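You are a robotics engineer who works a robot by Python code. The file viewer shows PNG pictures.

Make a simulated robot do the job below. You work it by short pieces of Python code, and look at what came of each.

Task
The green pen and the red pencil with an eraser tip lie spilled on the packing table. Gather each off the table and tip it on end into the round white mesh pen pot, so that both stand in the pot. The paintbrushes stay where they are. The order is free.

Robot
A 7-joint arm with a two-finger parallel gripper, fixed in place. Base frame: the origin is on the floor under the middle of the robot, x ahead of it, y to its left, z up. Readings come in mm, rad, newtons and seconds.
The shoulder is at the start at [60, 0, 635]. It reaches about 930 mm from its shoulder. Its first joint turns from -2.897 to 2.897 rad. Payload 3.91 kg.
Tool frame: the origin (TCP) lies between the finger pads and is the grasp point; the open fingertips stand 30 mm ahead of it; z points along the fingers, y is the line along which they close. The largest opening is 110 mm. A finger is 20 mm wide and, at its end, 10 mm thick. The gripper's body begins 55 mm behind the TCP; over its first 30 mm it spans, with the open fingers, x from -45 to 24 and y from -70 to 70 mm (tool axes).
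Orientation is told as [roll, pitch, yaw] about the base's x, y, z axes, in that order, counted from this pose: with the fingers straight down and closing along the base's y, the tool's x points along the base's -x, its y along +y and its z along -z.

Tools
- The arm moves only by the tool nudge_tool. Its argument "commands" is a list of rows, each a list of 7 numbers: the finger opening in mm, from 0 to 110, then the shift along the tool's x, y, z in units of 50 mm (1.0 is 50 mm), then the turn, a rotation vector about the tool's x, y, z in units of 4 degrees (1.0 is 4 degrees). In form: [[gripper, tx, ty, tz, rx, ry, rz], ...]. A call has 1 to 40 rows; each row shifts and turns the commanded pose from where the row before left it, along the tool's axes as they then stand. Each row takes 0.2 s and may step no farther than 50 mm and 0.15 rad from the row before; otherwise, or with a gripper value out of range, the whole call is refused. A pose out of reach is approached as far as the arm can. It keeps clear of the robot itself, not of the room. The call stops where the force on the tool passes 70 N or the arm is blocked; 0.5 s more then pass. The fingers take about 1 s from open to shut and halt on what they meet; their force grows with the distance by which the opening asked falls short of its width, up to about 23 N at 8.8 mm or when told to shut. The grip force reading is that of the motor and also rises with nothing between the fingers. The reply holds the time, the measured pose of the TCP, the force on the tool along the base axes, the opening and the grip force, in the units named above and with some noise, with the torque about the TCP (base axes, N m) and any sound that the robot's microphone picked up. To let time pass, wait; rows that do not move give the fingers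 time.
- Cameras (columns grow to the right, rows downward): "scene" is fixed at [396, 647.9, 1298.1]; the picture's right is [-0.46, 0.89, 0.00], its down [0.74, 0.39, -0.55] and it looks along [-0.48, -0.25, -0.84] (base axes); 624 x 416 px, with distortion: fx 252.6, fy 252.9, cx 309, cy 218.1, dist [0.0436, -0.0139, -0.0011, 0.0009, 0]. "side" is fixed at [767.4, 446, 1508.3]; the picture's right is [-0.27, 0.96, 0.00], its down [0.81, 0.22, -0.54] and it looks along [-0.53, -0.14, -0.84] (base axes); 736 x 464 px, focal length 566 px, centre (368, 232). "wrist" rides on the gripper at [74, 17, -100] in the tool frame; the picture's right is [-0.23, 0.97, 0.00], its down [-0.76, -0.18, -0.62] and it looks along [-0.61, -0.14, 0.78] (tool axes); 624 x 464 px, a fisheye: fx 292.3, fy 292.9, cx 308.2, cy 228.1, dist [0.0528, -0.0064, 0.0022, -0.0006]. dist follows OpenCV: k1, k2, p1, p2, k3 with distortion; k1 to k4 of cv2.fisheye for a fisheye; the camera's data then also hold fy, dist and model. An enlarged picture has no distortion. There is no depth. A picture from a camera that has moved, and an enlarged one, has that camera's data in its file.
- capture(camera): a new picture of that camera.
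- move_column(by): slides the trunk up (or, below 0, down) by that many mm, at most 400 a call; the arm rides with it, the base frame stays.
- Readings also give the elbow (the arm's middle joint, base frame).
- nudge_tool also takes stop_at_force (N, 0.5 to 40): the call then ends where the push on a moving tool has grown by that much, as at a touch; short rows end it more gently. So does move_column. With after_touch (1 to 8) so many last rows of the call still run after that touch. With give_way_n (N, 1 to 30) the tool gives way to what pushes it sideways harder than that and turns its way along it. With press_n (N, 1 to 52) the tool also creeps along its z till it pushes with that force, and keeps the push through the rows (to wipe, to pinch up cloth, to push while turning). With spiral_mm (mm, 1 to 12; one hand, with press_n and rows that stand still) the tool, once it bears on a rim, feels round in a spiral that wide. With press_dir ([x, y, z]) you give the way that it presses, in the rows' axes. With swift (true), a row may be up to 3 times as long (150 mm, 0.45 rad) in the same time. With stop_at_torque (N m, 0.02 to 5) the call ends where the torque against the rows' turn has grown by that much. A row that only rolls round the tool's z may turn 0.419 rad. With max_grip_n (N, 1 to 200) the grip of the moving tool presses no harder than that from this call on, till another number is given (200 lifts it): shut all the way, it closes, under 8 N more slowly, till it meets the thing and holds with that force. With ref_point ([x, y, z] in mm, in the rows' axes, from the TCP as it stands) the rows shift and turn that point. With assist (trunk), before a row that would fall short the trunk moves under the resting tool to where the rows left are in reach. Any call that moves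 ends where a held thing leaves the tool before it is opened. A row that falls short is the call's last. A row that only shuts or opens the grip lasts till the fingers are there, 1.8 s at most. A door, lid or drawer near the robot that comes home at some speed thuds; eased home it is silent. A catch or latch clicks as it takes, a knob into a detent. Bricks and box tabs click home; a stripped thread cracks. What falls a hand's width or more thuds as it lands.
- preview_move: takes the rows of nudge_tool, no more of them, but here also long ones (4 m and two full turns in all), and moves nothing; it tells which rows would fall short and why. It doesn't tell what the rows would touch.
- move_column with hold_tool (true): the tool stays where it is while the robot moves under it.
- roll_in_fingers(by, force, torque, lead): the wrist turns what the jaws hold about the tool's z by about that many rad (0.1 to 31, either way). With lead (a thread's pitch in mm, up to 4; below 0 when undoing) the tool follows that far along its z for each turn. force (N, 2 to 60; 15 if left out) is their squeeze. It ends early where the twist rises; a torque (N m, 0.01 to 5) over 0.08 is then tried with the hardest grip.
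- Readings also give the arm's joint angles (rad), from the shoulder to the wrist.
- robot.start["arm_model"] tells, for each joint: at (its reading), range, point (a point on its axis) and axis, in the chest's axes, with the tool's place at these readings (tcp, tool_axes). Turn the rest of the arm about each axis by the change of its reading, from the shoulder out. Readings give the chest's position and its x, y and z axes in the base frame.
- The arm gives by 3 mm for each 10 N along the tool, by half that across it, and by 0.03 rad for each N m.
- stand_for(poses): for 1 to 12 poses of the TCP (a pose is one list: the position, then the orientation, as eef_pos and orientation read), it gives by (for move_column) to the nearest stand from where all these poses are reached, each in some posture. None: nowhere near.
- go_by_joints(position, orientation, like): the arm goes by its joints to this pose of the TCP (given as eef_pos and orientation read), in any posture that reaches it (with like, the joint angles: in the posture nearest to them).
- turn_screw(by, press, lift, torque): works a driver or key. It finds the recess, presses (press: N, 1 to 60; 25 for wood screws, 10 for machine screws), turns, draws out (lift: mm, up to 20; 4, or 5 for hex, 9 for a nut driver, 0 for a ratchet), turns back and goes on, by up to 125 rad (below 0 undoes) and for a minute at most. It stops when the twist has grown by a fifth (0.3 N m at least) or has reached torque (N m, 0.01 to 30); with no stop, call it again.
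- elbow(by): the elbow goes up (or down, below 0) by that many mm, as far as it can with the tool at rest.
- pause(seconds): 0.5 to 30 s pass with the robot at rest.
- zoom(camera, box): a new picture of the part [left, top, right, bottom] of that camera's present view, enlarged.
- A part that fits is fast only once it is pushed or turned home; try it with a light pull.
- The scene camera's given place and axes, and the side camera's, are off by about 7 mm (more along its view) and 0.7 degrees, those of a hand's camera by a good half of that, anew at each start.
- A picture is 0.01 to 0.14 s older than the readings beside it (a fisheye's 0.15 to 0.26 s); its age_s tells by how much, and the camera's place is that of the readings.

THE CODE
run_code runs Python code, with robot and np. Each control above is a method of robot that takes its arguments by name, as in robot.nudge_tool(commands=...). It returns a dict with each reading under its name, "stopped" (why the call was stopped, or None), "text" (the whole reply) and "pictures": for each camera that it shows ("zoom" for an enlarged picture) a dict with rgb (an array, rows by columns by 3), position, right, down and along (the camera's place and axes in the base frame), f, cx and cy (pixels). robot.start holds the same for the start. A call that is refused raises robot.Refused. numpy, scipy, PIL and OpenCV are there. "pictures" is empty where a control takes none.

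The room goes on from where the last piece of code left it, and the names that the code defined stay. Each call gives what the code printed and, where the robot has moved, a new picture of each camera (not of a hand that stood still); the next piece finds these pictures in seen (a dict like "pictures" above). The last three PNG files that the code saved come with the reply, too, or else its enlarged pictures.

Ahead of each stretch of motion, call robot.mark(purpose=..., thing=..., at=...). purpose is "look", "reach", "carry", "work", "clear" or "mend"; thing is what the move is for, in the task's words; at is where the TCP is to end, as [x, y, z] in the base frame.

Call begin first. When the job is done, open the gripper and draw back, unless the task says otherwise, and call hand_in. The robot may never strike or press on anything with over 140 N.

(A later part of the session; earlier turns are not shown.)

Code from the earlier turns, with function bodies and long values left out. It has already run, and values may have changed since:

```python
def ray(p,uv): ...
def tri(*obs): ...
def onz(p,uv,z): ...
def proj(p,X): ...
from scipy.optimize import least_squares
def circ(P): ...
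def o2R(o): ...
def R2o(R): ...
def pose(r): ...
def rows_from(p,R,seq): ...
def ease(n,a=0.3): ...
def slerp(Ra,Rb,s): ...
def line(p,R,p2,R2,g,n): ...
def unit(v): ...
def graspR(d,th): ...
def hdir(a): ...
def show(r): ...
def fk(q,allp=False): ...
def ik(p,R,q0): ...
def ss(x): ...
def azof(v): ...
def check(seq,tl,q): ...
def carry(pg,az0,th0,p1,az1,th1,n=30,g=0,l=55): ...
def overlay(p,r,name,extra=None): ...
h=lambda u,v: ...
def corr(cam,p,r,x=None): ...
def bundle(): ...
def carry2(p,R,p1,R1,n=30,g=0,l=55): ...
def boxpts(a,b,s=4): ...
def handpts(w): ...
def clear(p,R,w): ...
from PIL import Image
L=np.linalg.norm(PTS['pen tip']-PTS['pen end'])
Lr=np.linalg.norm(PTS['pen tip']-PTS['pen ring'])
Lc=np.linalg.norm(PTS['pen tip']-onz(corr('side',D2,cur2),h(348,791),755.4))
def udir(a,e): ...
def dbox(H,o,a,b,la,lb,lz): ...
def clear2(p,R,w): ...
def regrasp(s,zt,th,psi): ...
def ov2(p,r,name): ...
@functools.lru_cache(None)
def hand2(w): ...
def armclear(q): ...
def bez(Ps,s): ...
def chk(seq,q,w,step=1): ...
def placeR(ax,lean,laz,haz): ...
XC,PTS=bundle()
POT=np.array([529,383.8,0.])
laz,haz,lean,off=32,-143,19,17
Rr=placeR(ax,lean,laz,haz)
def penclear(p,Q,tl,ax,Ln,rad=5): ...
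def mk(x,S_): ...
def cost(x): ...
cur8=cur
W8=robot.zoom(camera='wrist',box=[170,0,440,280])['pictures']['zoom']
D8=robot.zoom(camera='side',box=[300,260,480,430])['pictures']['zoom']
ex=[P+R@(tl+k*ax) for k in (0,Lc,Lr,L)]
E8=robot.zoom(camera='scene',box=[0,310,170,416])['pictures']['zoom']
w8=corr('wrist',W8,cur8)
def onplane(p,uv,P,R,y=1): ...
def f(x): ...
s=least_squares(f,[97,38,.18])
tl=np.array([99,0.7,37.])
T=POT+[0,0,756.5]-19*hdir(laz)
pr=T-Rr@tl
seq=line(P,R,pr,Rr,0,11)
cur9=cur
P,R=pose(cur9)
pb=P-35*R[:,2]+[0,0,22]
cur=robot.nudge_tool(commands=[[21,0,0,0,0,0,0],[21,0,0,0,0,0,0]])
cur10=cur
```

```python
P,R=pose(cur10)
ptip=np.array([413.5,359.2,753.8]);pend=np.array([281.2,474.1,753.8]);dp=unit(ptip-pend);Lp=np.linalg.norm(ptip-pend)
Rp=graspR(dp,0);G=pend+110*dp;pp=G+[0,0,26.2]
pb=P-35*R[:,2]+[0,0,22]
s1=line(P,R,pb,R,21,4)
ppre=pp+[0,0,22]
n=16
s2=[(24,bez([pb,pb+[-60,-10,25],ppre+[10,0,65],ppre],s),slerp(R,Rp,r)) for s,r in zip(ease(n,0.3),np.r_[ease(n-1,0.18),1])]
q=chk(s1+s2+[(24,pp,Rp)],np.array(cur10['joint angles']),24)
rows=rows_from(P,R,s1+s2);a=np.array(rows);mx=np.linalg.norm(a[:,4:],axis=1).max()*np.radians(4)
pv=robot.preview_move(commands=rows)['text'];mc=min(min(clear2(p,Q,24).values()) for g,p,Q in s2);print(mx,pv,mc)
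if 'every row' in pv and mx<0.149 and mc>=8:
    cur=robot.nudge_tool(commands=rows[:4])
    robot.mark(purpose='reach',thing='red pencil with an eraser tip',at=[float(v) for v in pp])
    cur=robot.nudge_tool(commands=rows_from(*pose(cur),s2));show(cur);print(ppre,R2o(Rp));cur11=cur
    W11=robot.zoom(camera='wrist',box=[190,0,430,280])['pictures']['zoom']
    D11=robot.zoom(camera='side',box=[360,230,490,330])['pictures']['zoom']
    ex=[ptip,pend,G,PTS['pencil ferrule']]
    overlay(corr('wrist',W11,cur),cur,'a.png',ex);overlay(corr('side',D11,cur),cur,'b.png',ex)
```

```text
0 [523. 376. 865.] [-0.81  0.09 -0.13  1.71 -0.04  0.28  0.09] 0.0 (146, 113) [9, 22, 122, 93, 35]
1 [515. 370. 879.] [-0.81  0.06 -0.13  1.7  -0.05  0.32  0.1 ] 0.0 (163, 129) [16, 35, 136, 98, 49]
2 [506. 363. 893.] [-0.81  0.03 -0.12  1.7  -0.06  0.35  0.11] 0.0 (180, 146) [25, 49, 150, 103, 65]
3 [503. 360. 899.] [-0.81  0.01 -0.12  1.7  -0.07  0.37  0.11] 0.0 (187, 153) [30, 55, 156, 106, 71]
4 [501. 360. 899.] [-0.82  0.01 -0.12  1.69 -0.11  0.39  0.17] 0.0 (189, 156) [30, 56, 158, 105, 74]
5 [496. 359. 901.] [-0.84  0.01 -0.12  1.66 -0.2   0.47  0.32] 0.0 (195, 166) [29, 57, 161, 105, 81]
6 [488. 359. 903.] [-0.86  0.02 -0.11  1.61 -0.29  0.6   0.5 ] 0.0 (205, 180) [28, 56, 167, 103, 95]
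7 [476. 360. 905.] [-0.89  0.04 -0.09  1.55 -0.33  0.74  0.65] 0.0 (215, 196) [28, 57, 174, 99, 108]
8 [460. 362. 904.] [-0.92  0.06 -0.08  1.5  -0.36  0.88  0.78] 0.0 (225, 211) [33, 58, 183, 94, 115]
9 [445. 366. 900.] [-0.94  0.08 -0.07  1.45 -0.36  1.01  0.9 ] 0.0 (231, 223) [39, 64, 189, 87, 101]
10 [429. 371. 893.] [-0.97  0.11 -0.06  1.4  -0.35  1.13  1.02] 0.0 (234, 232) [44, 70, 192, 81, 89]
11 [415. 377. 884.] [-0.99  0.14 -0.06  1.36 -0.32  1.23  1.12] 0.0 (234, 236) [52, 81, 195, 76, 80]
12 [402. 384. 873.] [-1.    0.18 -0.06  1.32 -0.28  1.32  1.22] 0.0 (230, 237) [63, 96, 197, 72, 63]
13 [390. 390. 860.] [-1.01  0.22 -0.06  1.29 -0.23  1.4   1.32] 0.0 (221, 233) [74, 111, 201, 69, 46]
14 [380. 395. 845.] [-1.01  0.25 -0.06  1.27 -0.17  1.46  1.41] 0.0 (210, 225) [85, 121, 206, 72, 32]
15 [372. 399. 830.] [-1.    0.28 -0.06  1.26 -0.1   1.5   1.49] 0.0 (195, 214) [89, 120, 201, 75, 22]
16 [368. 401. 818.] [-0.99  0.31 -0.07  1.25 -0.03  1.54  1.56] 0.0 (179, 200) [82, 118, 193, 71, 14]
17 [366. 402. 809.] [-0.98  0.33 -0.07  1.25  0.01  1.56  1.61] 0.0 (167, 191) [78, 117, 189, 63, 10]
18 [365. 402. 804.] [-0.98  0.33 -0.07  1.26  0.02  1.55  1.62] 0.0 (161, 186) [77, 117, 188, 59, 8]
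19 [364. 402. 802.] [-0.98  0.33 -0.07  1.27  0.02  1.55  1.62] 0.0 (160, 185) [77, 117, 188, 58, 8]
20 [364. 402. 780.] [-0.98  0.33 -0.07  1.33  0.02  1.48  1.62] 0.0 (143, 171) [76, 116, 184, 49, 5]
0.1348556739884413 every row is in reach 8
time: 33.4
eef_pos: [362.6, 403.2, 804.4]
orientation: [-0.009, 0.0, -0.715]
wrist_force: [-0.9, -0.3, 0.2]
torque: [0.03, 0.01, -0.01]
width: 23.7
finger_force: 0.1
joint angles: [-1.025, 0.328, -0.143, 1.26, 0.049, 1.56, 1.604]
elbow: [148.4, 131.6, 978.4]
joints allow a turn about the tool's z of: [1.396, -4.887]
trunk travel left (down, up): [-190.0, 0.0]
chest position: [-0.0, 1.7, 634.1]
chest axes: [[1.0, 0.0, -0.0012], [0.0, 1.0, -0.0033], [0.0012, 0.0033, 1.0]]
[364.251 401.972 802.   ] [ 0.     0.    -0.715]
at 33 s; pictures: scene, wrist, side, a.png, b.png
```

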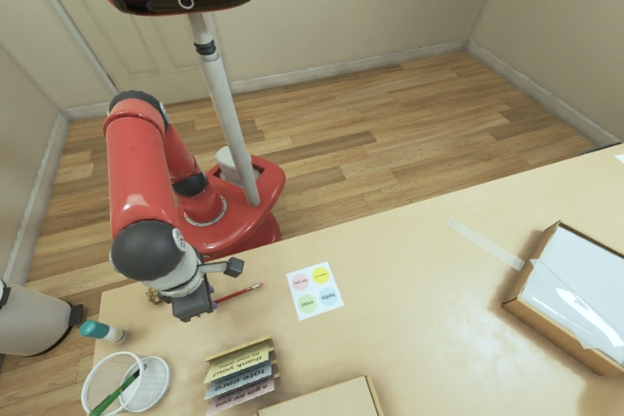

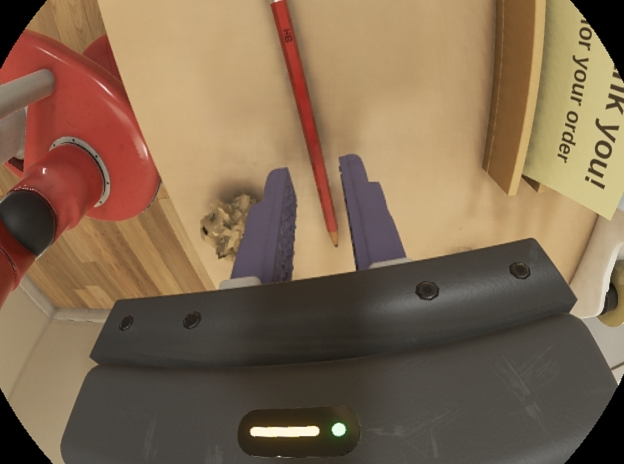

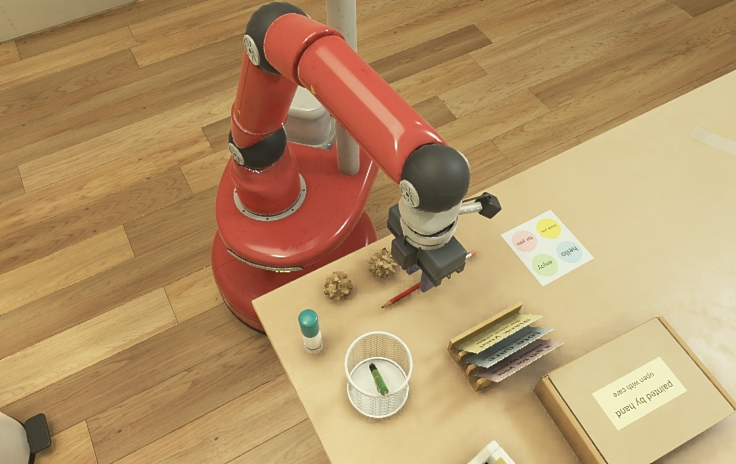

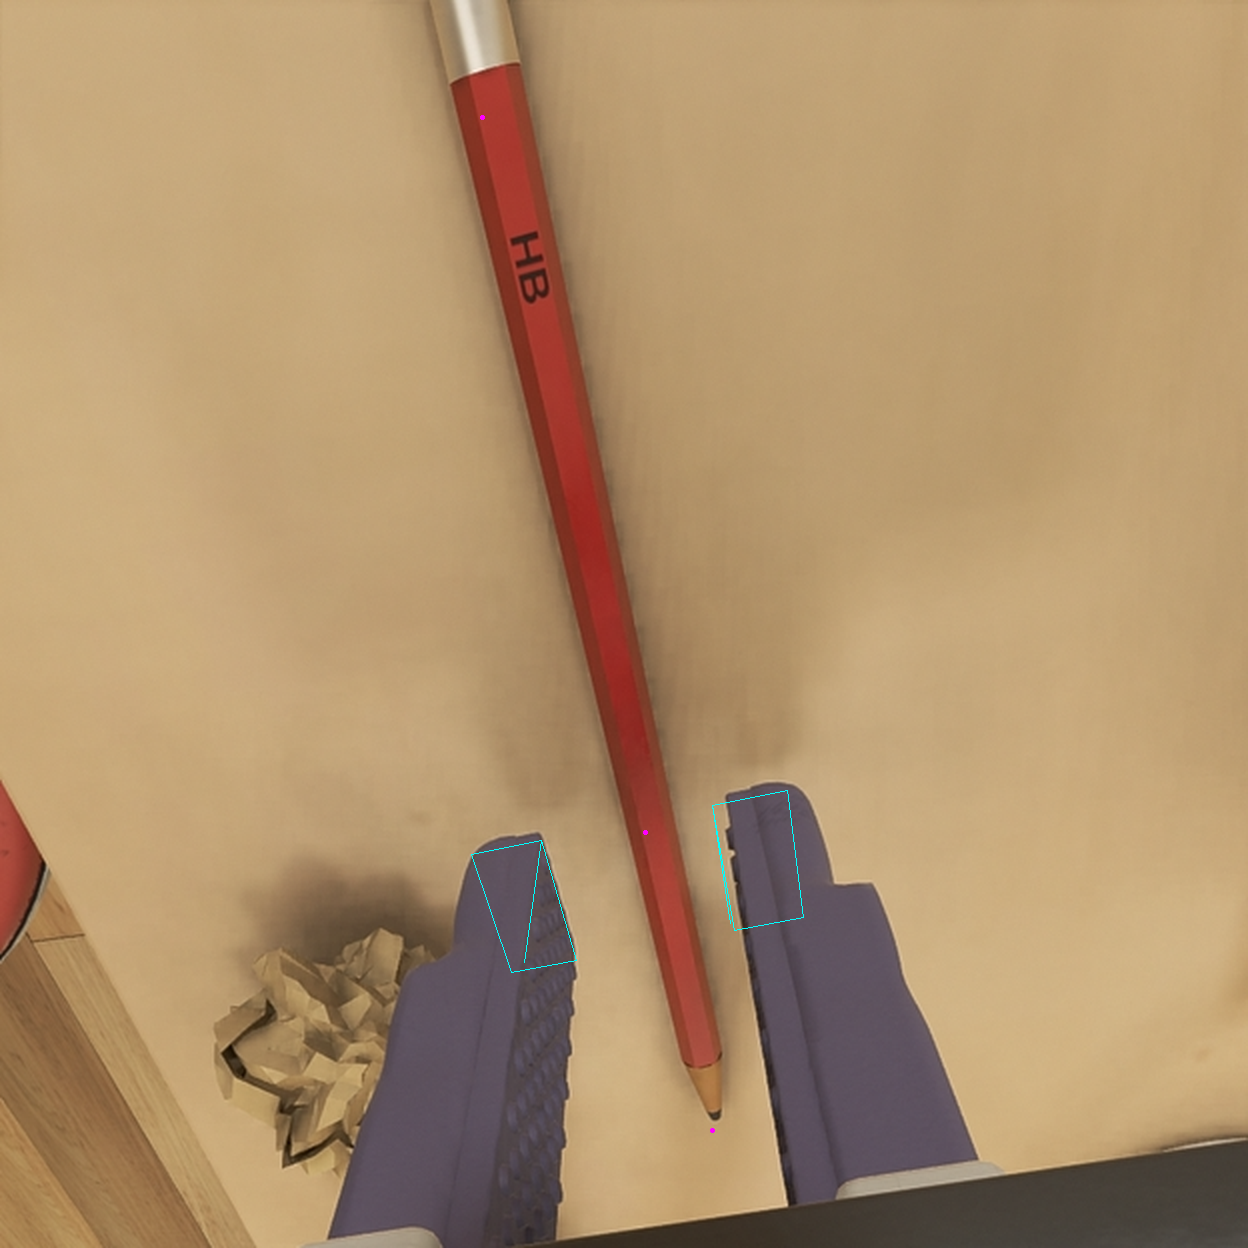

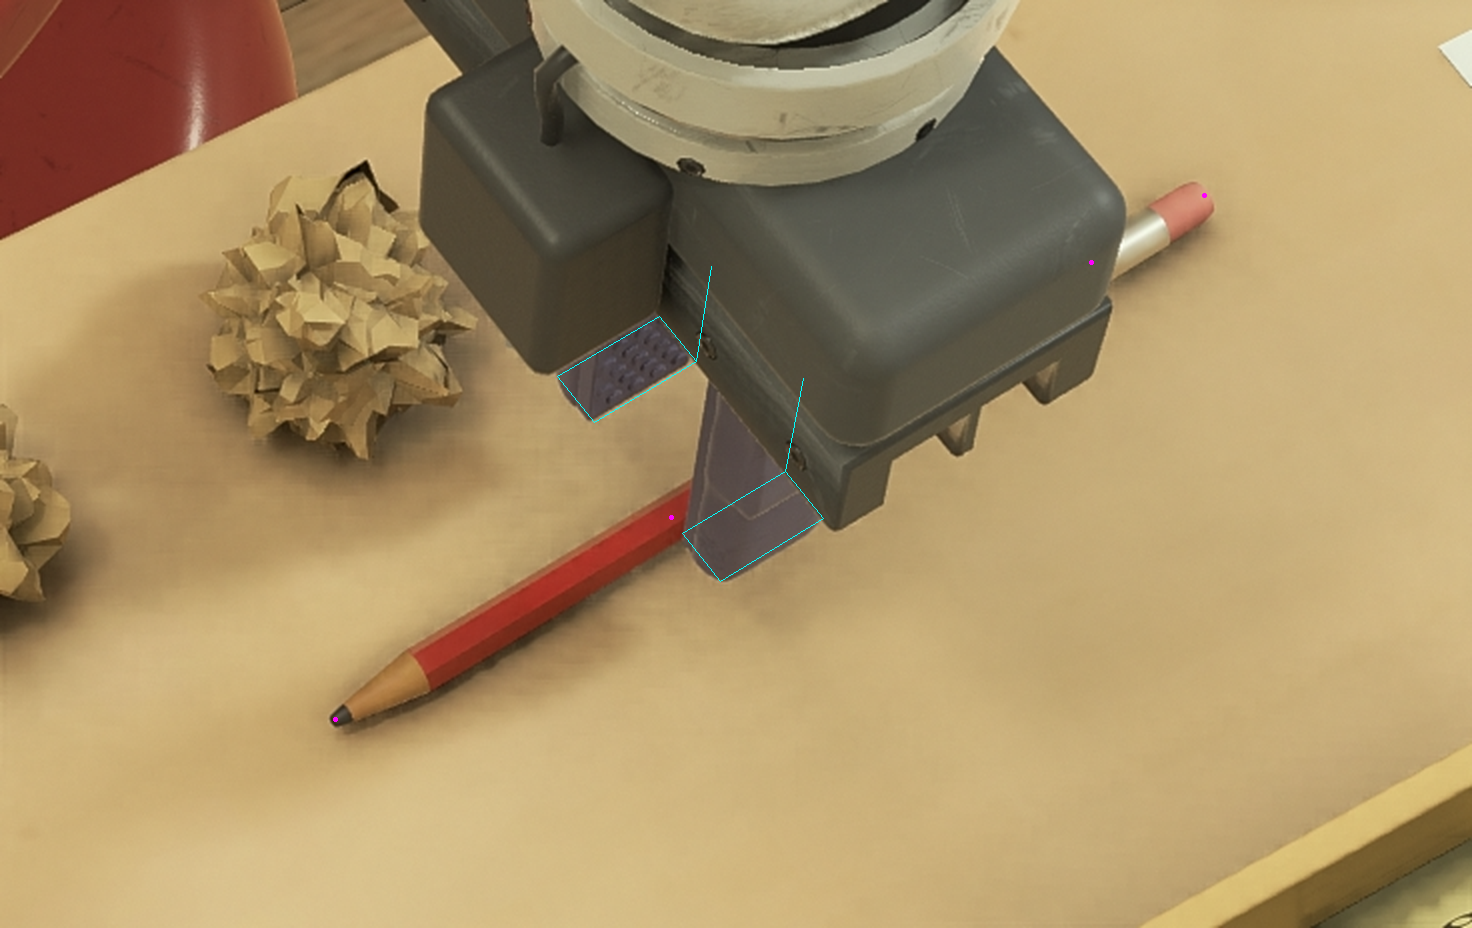

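```python
P,R=pose(cur11)
tgt=np.array([pp[0]-0.7,pp[1]+0.5,783.])
seq=[(24,P+(tgt-P)*s,slerp(R,Rp,s*0.7)) for s in (0.18,0.41,0.64,0.86,1)]
seq+=[(24,tgt-[0,0,k],seq[-1][2]) for k in (1.4,2.3,3.1,3.9,4.7,5.5,6.3)]
robot.mark(purpose='reach',thing='red pencil with an eraser tip',at=[float(v) for v in pp])
cur=robot.nudge_tool(commands=rows_from(P,R,seq),stop_at_force=3);show(cur);cur12=cur
W12=robot.zoom(camera='wrist',box=[230,90,400,280])['pictures']['zoom']
D12=robot.zoom(camera='side',box=[360,230,490,330])['pictures']['zoom']
overlay(corr('wrist',W12,cur),cur,'a.png',ex);overlay(corr('side',D12,cur),cur,'b.png',ex)
```

```text
time: 36.0
eef_pos: [364.8, 403.4, 778.9]
orientation: [0.002, 0.004, -0.715]
wrist_force: [0.9, -0.1, 1.3]
torque: [-0.03, -0.05, -0.02]
width: 23.7
finger_force: 0.1
joint angles: [-1.021, 0.319, -0.14, 1.339, 0.051, 1.48, 1.599]
elbow: [144.6, 128.2, 976.4]
joints allow a turn about the tool's z of: [1.571, -4.887]
trunk travel left (down, up): [-190.0, 0.0]
chest position: [-0.0, 1.7, 634.1]
chest axes: [[1.0, -0.0001, -0.0012], [0.0001, 1.0, -0.0032], [0.0012, 0.0032, 1.0]]
stopped in row 11: the force on the tool changed by as much as was asked; the commanded pose now lies on the row's line, as far along as the tool got
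at 36 s; pictures: scene, wrist, side, a.png, b.png
```

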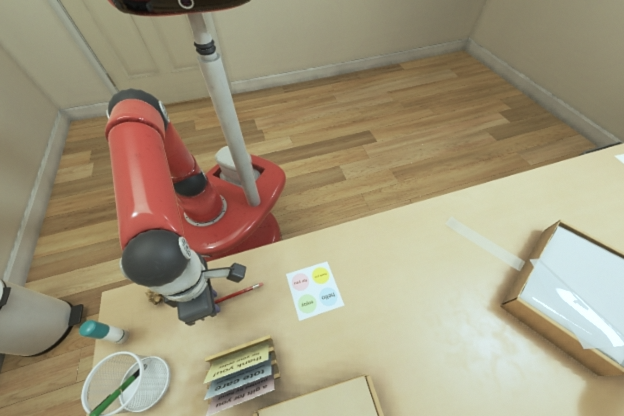

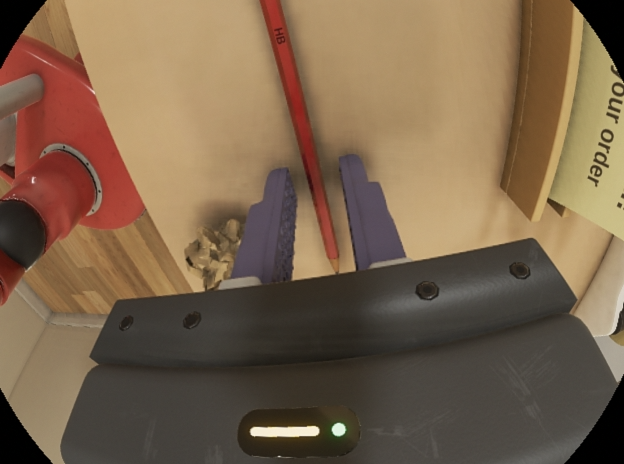

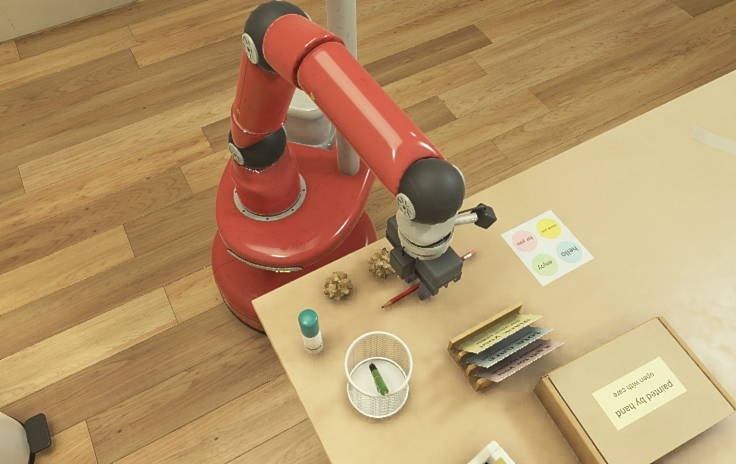

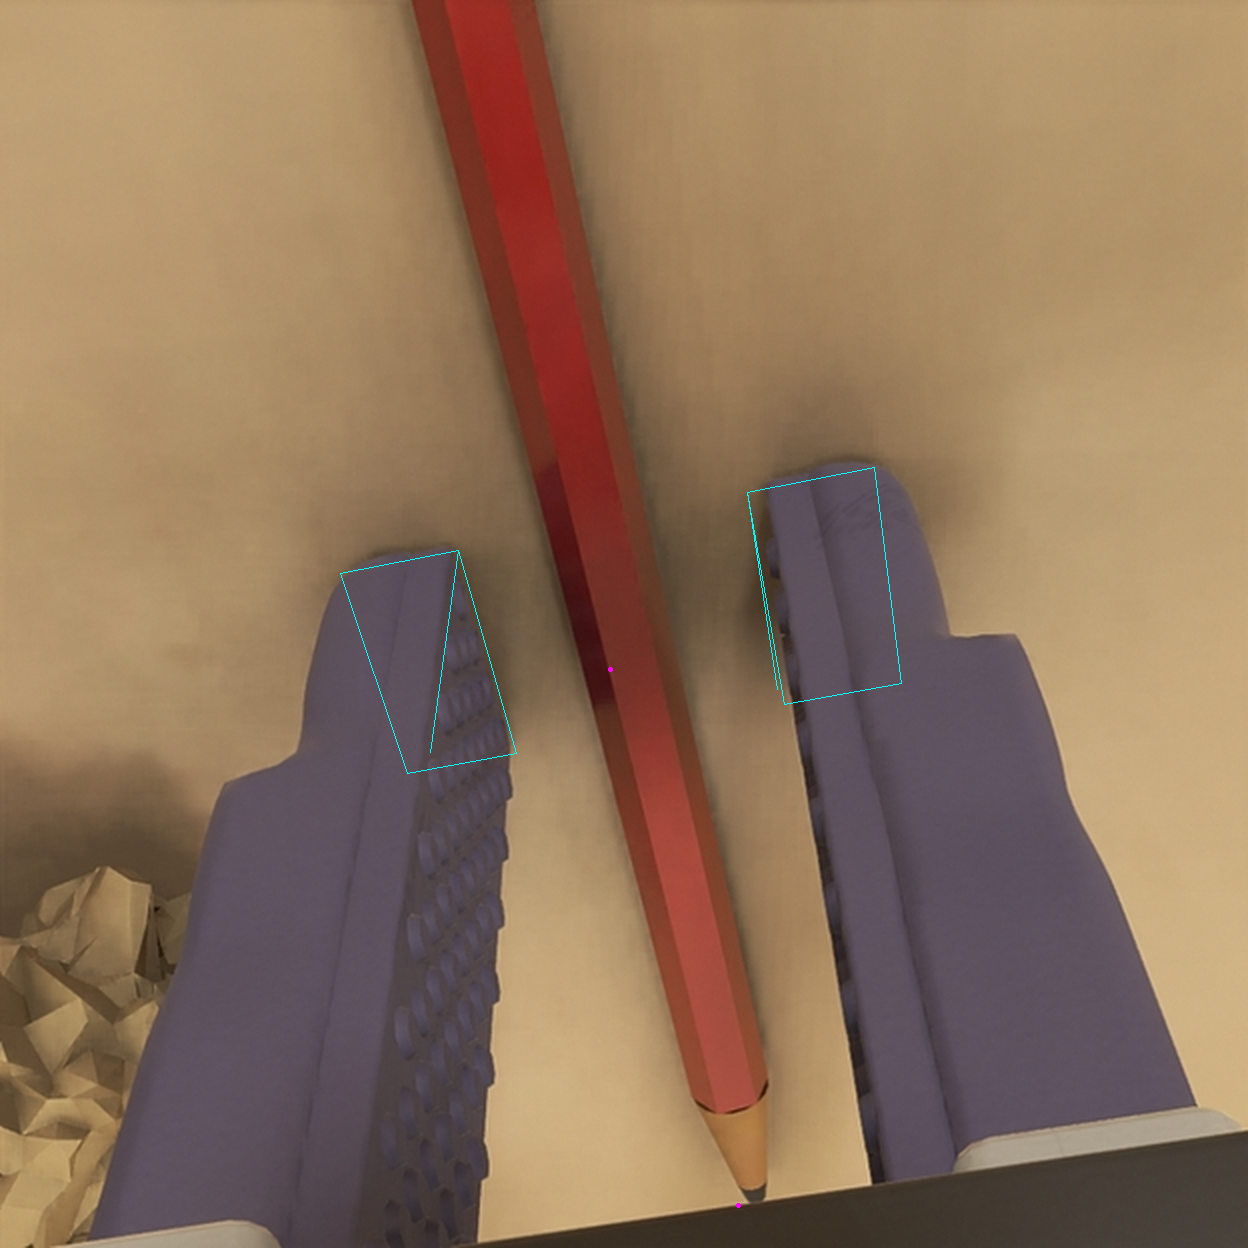

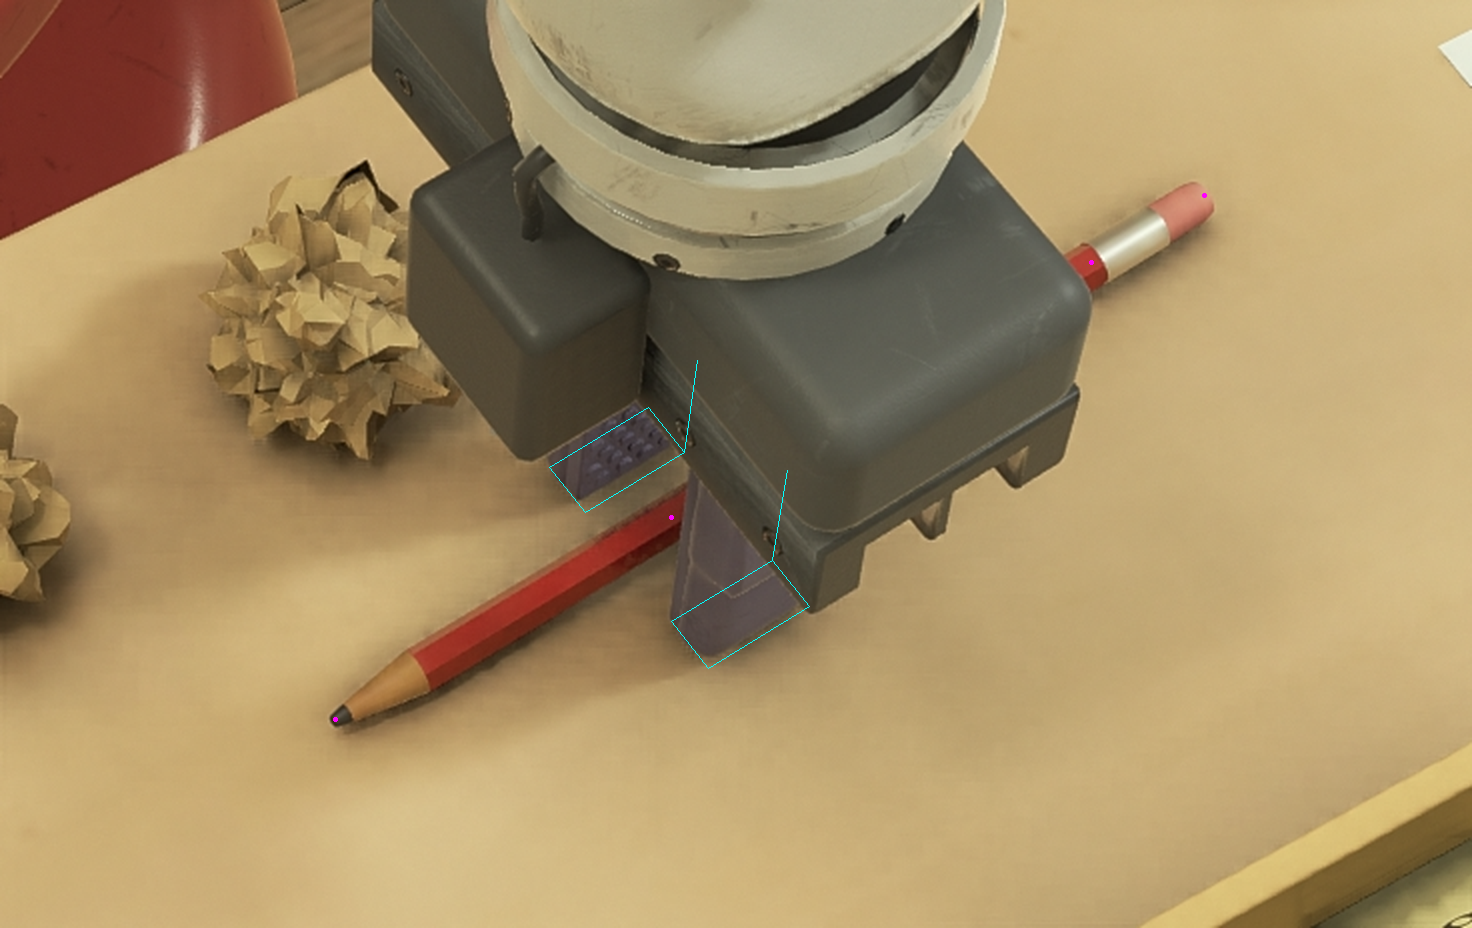

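```python
cur=robot.nudge_tool(commands=[[0,0,0,0,0,0,0]],max_grip_n=11);show(cur);cur13=cur
W13=robot.zoom(camera='wrist',box=[190,0,430,280])['pictures']['zoom']
D13=robot.zoom(camera='side',box=[325,322,435,425])['pictures']['zoom']
E13=robot.zoom(camera='scene',box=[70,340,185,416])['pictures']['zoom']
```

```text
time: 37.4
eef_pos: [364.7, 403.5, 779.1]
orientation: [0.004, 0.003, -0.715]
wrist_force: [-0.4, -0.2, 0.6]
mean force: [0.11, -0.02, 0.12]
torque: [0.02, 0.03, 0.03]
width: 6.9
finger_force: 11.3
joint angles: [-1.023, 0.319, -0.14, 1.34, 0.049, 1.478, 1.6]
elbow: [144.6, 128.2, 976.4]
joints allow a turn about the tool's z of: [1.571, -4.887]
trunk travel left (down, up): [-190.0, 0.0]
chest position: [-0.0, 1.7, 634.1]
chest axes: [[1.0, 0.0, -0.0011], [0.0, 1.0, -0.0033], [0.0011, 0.0033, 1.0]]
at 37 s; pictures: scene, wrist, side, 111_zoom.png, 112_zoom.png, 113_zoom.png
```

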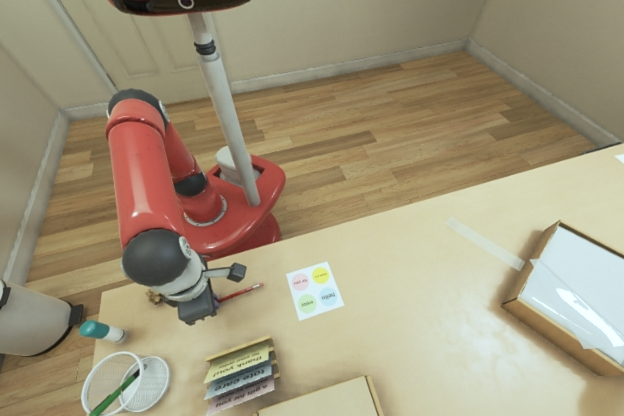

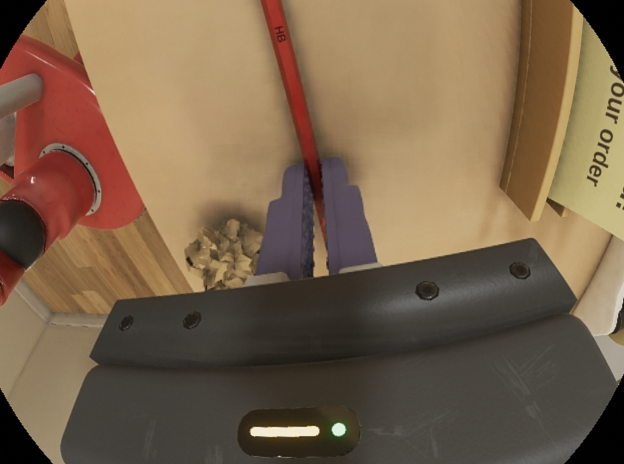

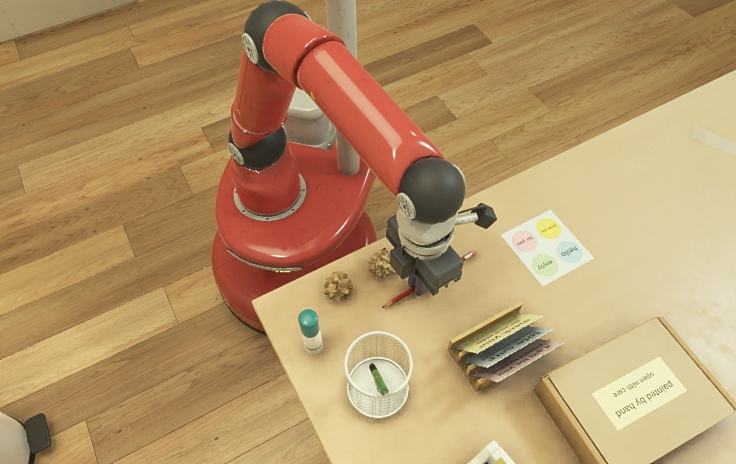

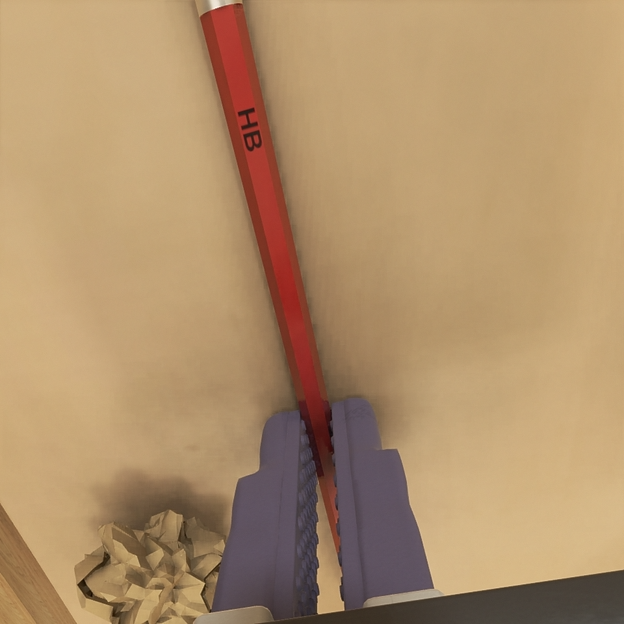

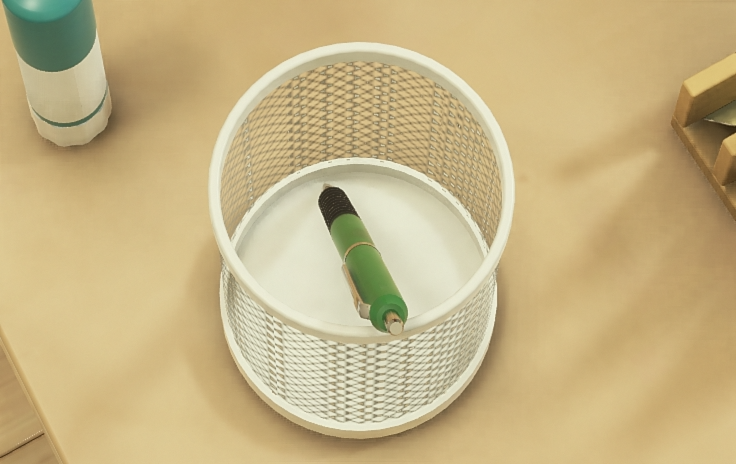

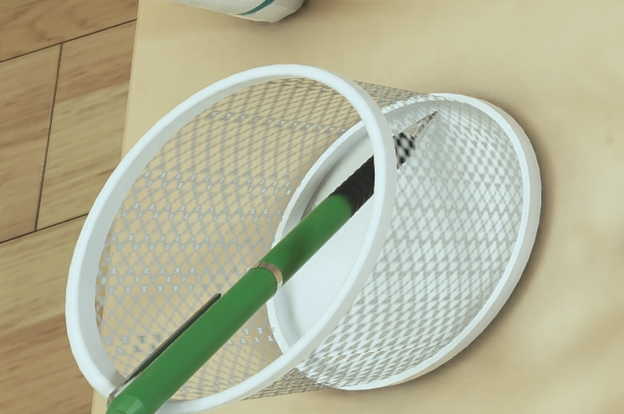

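```python
d13,e13=corr('side',D13,cur13),corr('scene',E13,cur13)
PA,e1=tri((d13,(325,184)),(e13,(437,112)));PB,e2=tri((d13,(361,259)),(e13,(263,279)));pu=unit(PB-PA)
print(PA,e1,PB,e2,np.linalg.norm(PB-PA),azof(pu),np.degrees(np.arccos(pu[2])),proj(d13,PA+L*pu))
print(circ([onz(d13,q,845) for q in [(361,49),(215,190),(509,192),(358,334),(260,88),(464,88)]]))
def topen(H):
    k=np.clip((H-PA)@pu,0,L);return round(np.linalg.norm(H-PA-k[:,None]*pu,axis=1).min()-5.5,1)
P,R=pose(cur13)
tl=R.T@(pend-P);tl[1]=0;tl[2]=26;ax=np.array([-1.,0,0]);print(tl)
for E_,Tp,haz in (((-7,-18),(27,-16),180),((-5,-17),(25,-19),175),((-9,-19),(26,-17),172)):
    T=POT+[*E_,755.5];v=unit(POT+[*Tp,845]-T);lean=np.degrees(np.arccos(v[2]))
    Rr=placeR(ax,lean,azof(v),haz);pr=T-Rr@tl
    print(E_,Tp,round(lean,1),pr,R2o(Rr),clear2(pr,Rr,17),'hand-pen',topen(pr+hand2(17)@Rr.T),'pencil-pen',min(topen(T+[0,0,dz]+np.linspace(0,176,80)[:,None]*v) for dz in range(0,110,5))-4,penclear(pr,Rr,tl,ax,176,4))
```

```text
[498.83  365.614 754.202] [0.1, 0.1] [541.014 387.576 822.001] [0.2, 0.2] 82.81713891523998 27.50296678572534 35.04845738985927 [[391.807 323.998]]
(array([529.623, 384.731]), np.float64(39.56800065914824), np.float64(0.16610500609992032))
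[109.26   0.    26.  ]
(-7, -18) (27, -16) 20.8 [536.487 368.288 866.845] [-0.063 -1.207  0.059] {'pot': 0, 'glue': 25, 'disp': 121, 'cards': 60, 'ball': 41, 'table': np.float64(58.7)} hand-pen 3.3 pencil-pen 1.0999999999999996 (2, 121)
(-5, -17) (25, -19) 18.6 [534.169 366.691 867.35 ] [-0.022 -1.247 -0.067] {'pot': 2, 'glue': 29, 'disp': 126, 'cards': 57, 'ball': 44, 'table': np.float64(53.8)} hand-pen 6.8 pencil-pen 1.0999999999999996 (2, 122)
(-9, -19) (26, -17) 21.4 [535.84  371.155 866.507] [-0.211 -1.197  0.057] {'pot': 0, 'glue': 38, 'disp': 122, 'cards': 52, 'ball': 51, 'table': np.float64(58.6)} hand-pen 3.8 pencil-pen 1.0 (2, 121)
at 37 s; pictures: none, as the robot has not moved
```

```python
from scipy.optimize import minimize
POT=np.array([529.3,384.3,0])
Hf=hand2(17);Hf=Hf[Hf[:,2]>-56]
def cfg(x):
    T=POT+[x[0],x[1],757];v=unit(POT+[x[2],x[3],845]-T);lean=np.degrees(np.arccos(v[2]))
    Q=placeR(ax,lean,azof(v),x[4]);return T,v,lean,T-Q@tl,Q
def cl(x):
    T,v,lean,p,Q=cfg(x);H=p+Hf@Q.T
    r=np.linalg.norm((H-POT)[:,:2],axis=1);a=np.hypot(r-39.6,np.maximum(H[:,2]-845,0)).min()-2
    k=np.clip((H-PA)@pu,0,L);b=np.linalg.norm(H-PA-k[:,None]*pu,axis=1).min()-7.5
    H=T+np.linspace(0,176,60)[:,None]*v
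    r=np.linalg.norm((H-POT)[:,:2],axis=1);d_=np.hypot(r-39.6,np.maximum(H[:,2]-845,0)).min()-6
    H=np.concatenate([H+[0,0,dz] for dz in range(0,110,5)]);k=np.clip((H-PA)@pu,0,L);c=np.linalg.norm(H-PA-k[:,None]*pu,axis=1).min()-9.5
    return np.array([a,b,c,d_,lean])
for x0 in ([-3,-20,20,-18,180],[-3,-20,20,-18,165],[-22,8,5,20,190],[-22,8,5,20,210]):
    s=minimize(lambda x:-cl(x)[:4].min()+max(0,14-cl(x)[4])+0.002*(x[4]-x0[4])**2,x0,method='Nelder-Mead',options=dict(maxfev=500))
    T,v,lean,p,Q=cfg(s.x);print(s.x.round(1),cl(s.x).round(1),R2o(Q),clear2(p,Q,17))
```

```text
[ -5.7 -25.9  15.8 -21.2 162.3] [ 7.1  7.5  8.3  7.1 14. ] [-0.536 -1.326  0.214] {'pot': 7, 'glue': 55, 'disp': 130, 'cards': 35, 'ball': 56, 'table': np.float64(39.6)}
[ -6.9 -25.3  14.8 -21.6 156.6] [ 7.4  8.   7.4  7.3 14. ] [-0.594 -1.326  0.171] {'pot': 7, 'glue': 58, 'disp': 121, 'cards': 32, 'ball': 69, 'table': np.float64(38.6)}
[-20.8  13.1   1.1  14.2 203.2] [ 9.  9.  9.  9. 14.] [ 0.363 -1.326  0.052] {'pot': 9, 'glue': 19, 'disp': 123, 'cards': 64, 'ball': 18, 'table': np.float64(43.2)}
[-23.8  11.7   2.9  15.  201.3] [ 6.9  6.9  8.8  7.1 17. ] [ 0.258 -1.275  0.124] {'pot': 7, 'glue': 23, 'disp': 119, 'cards': 62, 'ball': 22, 'table': np.float64(50.8)}
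at 37 s; pictures: none, as the robot has not moved
```

```python
xs=np.array([-6.5,-25.3,16,-21.2,166]);print(cl(xs))
T,v,lean,pr,Rr=cfg(xs)
p1=pr+[0,5,110]
T0=P+R@tl;T1=p1+Rr@tl
x=np.array([0,0,60,-110,45,12,0.02,0.9])
seqC=mk(x,ease(21,0.28))
seqD=[(0,bez([p1,pr+[0,0,60],pr],s),Rr) for s in ease(10)]
q=np.array(cur13['joint angles'])
for g,p,Q in seqC+seqD:
    q,e=ik(p,Q,q);print(p.round(0),(p+Q@tl).round(0),q.round(2),round(e,1),list(clear2(p,Q,7).values()),penclear(p,Q,tl,ax,176,4),topen(p+(tl+np.linspace(0,176,60)[:,None]*ax)@Q.T))
rows=rows_from(P,R,seqC+seqD);a=np.array(rows);print(np.linalg.norm(a[:,4:],axis=1).max()*np.radians(4),robot.preview_move(commands=rows)['text'])
```

```text
[ 6.516  7.412  7.469  6.95  14.568]
[365. 404. 780.] [282. 475. 754.] [-1.02  0.33 -0.14  1.33  0.05  1.48  1.6 ] 0.0 [77, 117, 183, 48, 14, np.float64(-0.2)] (71, 103) 78.4
[365. 404. 784.] [282. 475. 757.] [-1.03  0.33 -0.14  1.32  0.04  1.49  1.6 ] 0.0 [76, 117, 183, 49, 14, np.float64(3.2)] (71, 103) 78.1
[366. 404. 790.] [283. 475. 763.] [-1.03  0.33 -0.14  1.3   0.04  1.51  1.6 ] 0.0 [76, 117, 184, 51, 16, np.float64(9.1)] (70, 102) 77.5
[368. 403. 799.] [285. 474. 770.] [-1.03  0.34 -0.14  1.27  0.02  1.53  1.6 ] 0.0 [76, 117, 185, 55, 19, np.float64(18.3)] (67, 101) 76.8
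[372. 403. 812.] [290. 472. 779.] [-1.04  0.34 -0.15  1.22 -0.02  1.57  1.59] 0.0 [77, 117, 186, 62, 22, np.float64(31.3)] (62, 98) 77.4
[379. 403. 831.] [297. 468. 790.] [-1.06  0.36 -0.15  1.15 -0.08  1.62  1.58] 0.0 [83, 121, 189, 74, 33, np.float64(48.8)] (53, 94) 81.7
[388. 402. 851.] [308. 463. 801.] [-1.08  0.38 -0.17  1.07 -0.17  1.66  1.54] 0.0 [79, 127, 195, 75, 49, np.float64(69.0)] (42, 88) 87.4
[398. 401. 873.] [320. 456. 812.] [-1.11  0.4  -0.18  0.99 -0.26  1.7   1.5 ] 0.0 [67, 117, 202, 71, 68, np.float64(90.1)] (38, 85) 93.7
[408. 401. 894.] [335. 449. 823.] [-1.14  0.43 -0.2   0.92 -0.37  1.72  1.44] 0.0 [60, 109, 198, 74, 91, np.float64(111.4)] (52, 85) 100.5
[419. 401. 914.] [352. 441. 833.] [-1.17  0.44 -0.22  0.87 -0.48  1.72  1.38] 0.0 [64, 107, 198, 84, 114, np.float64(132.1)] (66, 84) 107.5
[430. 400. 932.] [371. 432. 842.] [-1.2   0.45 -0.24  0.85 -0.59  1.69  1.32] 0.0 [72, 112, 198, 97, 137, np.float64(151.5)] (74, 82) 115.1
[441. 400. 947.] [390. 423. 849.] [-1.23  0.45 -0.27  0.86 -0.69  1.64  1.28] 0.0 [80, 118, 200, 113, 154, np.float64(168.9)] (74, 77) 120.1
[452. 398. 960.] [411. 413. 856.] [-1.25  0.43 -0.29  0.91 -0.8   1.57  1.26] 0.0 [89, 121, 199, 128, 170, np.float64(183.7)] (67, 73) 119.2
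[463. 396. 969.] [433. 403. 861.] [-1.27  0.41 -0.31  0.97 -0.9   1.49  1.25] 0.0 [99, 126, 196, 137, 166, np.float64(183.5)] (53, 75) 109.2
[476. 393. 976.] [455. 393. 865.] [-1.29  0.39 -0.33  1.04 -0.99  1.41  1.26] 0.0 [107, 130, 192, 129, 156, np.float64(175.4)] (35, 83) 91.0
[489. 389. 979.] [476. 384. 868.] [-1.29  0.38 -0.35  1.1  -1.06  1.34  1.28] 0.0 [114, 133, 189, 120, 144, np.float64(167.7)] (21, 95) 74.3
[501. 385. 980.] [493. 377. 868.] [-1.29  0.37 -0.36  1.14 -1.11  1.29  1.3 ] 0.0 [118, 135, 186, 113, 136, np.float64(161.7)] (18, 107) 61.6
[511. 381. 980.] [506. 371. 868.] [-1.28  0.36 -0.37  1.16 -1.15  1.25  1.31] 0.0 [112, 136, 183, 107, 131, np.float64(157.4)] (20, 117) 52.8
[519. 378. 979.] [515. 367. 868.] [-1.27  0.36 -0.38  1.18 -1.16  1.22  1.32] 0.0 [103, 137, 181, 103, 129, np.float64(154.5)] (23, 124) 47.5
[524. 376. 979.] [521. 365. 867.] [-1.26  0.37 -0.38  1.18 -1.17  1.2   1.32] 0.0 [99, 137, 179, 101, 128, np.float64(152.9)] (23, 129) 44.9
[525. 376. 979.] [523. 364. 867.] [-1.26  0.37 -0.38  1.18 -1.17  1.2   1.32] 0.0 [97, 136, 179, 100, 128, np.float64(152.4)] (23, 130) 44.1
[525. 375. 976.] [523. 364. 865.] [-1.26  0.36 -0.38  1.19 -1.17  1.2   1.33] 0.0 [95, 133, 177, 98, 126, np.float64(150.1)] (21, 130) 42.9
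[525. 375. 969.] [523. 363. 857.] [-1.27  0.36 -0.39  1.22 -1.18  1.19  1.35] 0.0 [90, 127, 173, 93, 119, np.float64(142.8)] (15, 128) 39.3
[525. 374. 957.] [523. 362. 845.] [-1.27  0.35 -0.39  1.27 -1.2   1.18  1.39] 0.0 [82, 115, 166, 84, 108, np.float64(130.6)] (10, 127) 33.3
[525. 373. 942.] [523. 361. 830.] [-1.28  0.35 -0.39  1.32 -1.22  1.16  1.44] 0.0 [74, 101, 158, 74, 95, np.float64(115.5)] (9, 126) 26.2
[525. 372. 926.] [523. 360. 814.] [-1.29  0.35 -0.4   1.37 -1.24  1.15  1.49] 0.0 [63, 88, 151, 65, 83, np.float64(99.9)] (9, 126) 19.4
[525. 371. 910.] [523. 360. 799.] [-1.29  0.35 -0.4   1.41 -1.26  1.14  1.53] 0.0 [47, 74, 145, 57, 71, np.float64(84.0)] (8, 127) 13.9
[525. 371. 894.] [523. 359. 782.] [-1.3   0.35 -0.4   1.45 -1.27  1.13  1.58] 0.0 [31, 62, 141, 53, 61, np.float64(67.7)] (8, 127) 11.3
[525. 371. 880.] [523. 359. 768.] [-1.3   0.36 -0.41  1.49 -1.29  1.12  1.62] 0.0 [18, 54, 138, 49, 54, np.float64(53.8)] (8, 127) 12.4
[525. 371. 872.] [523. 359. 760.] [-1.3   0.36 -0.41  1.51 -1.3   1.11  1.65] 0.0 [9, 50, 136, 42, 50, np.float64(45.3)] (7, 127) 13.4
[525. 371. 869.] [523. 359. 757.] [-1.3   0.36 -0.41  1.51 -1.3   1.11  1.66] 0.0 [7, 49, 136, 39, 49, np.float64(42.4)] (7, 127) 13.8
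0.13379972497136863 every row is in reach
at 37 s; pictures: scene, wrist, side
```

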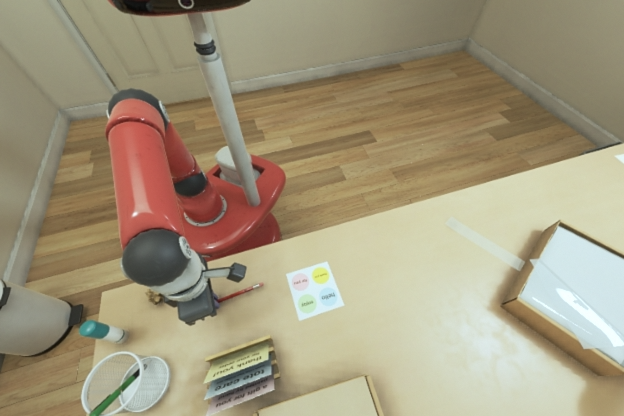

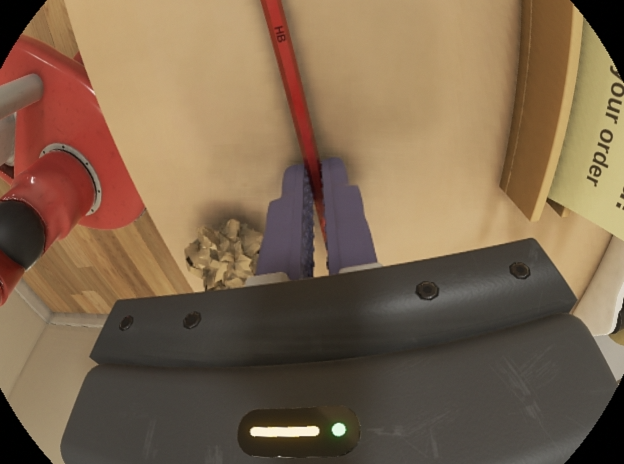

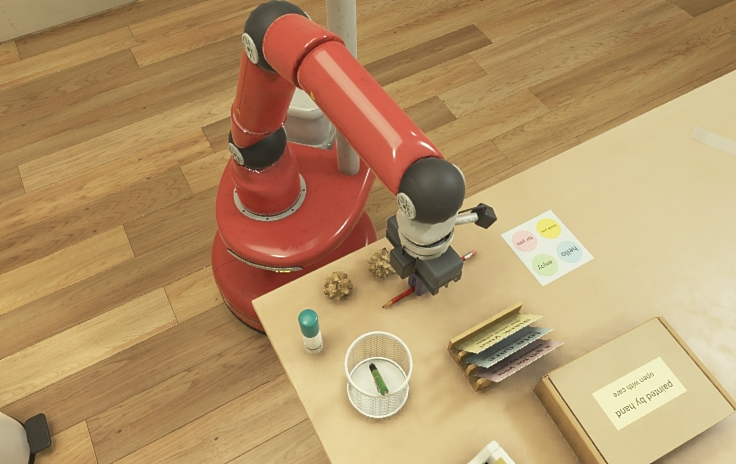

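```python
robot.mark(purpose='carry',thing='red pencil with an eraser tip',at=[float(k) for k in pr])
cur=robot.nudge_tool(commands=rows_from(P,R,seqC));show(cur);print(p1,R2o(Rr));cur14=cur
W14=robot.zoom(camera='wrist',box=[190,0,430,280])['pictures']['zoom']
D14=robot.zoom(camera='side',box=[300,260,480,430])['pictures']['zoom']
E14=robot.zoom(camera='scene',box=[0,310,170,416])['pictures']['zoom']
P,R=pose(cur);ex=[P+R@(tl+k*ax) for k in (0,23.5,Lp)]
Image.fromarray(W14['rgb'].astype('uint8')).save('a.png');overlay(corr('side',D14,cur),cur,'b.png',ex);overlay(corr('scene',E14,cur),cur,'c.png',ex)
```

```text
time: 41.9
eef_pos: [524.8, 375.8, 979.9]
orientation: [-0.425, -1.316, 0.168]
wrist_force: [0.2, -0.1, 0.4]
torque: [-0.03, 0.01, 0.02]
width: 6.9
finger_force: 12.1
joint angles: [-1.244, 0.354, -0.36, 1.189, -1.18, 1.204, 1.323]
elbow: [124.8, 153.1, 977.9]
joints allow a turn about the tool's z of: [1.745, -4.363]
trunk travel left (down, up): [-190.0, 0.0]
chest position: [1.5, 2.9, 634.3]
chest axes: [[1.0, 0.0, -0.0012], [0.0, 1.0, -0.0035], [0.0012, 0.0035, 1.0]]
[525.435 375.665 978.673] [-0.437 -1.317  0.18 ]
at 42 s; pictures: scene, wrist, side, a.png, b.png, c.png
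```

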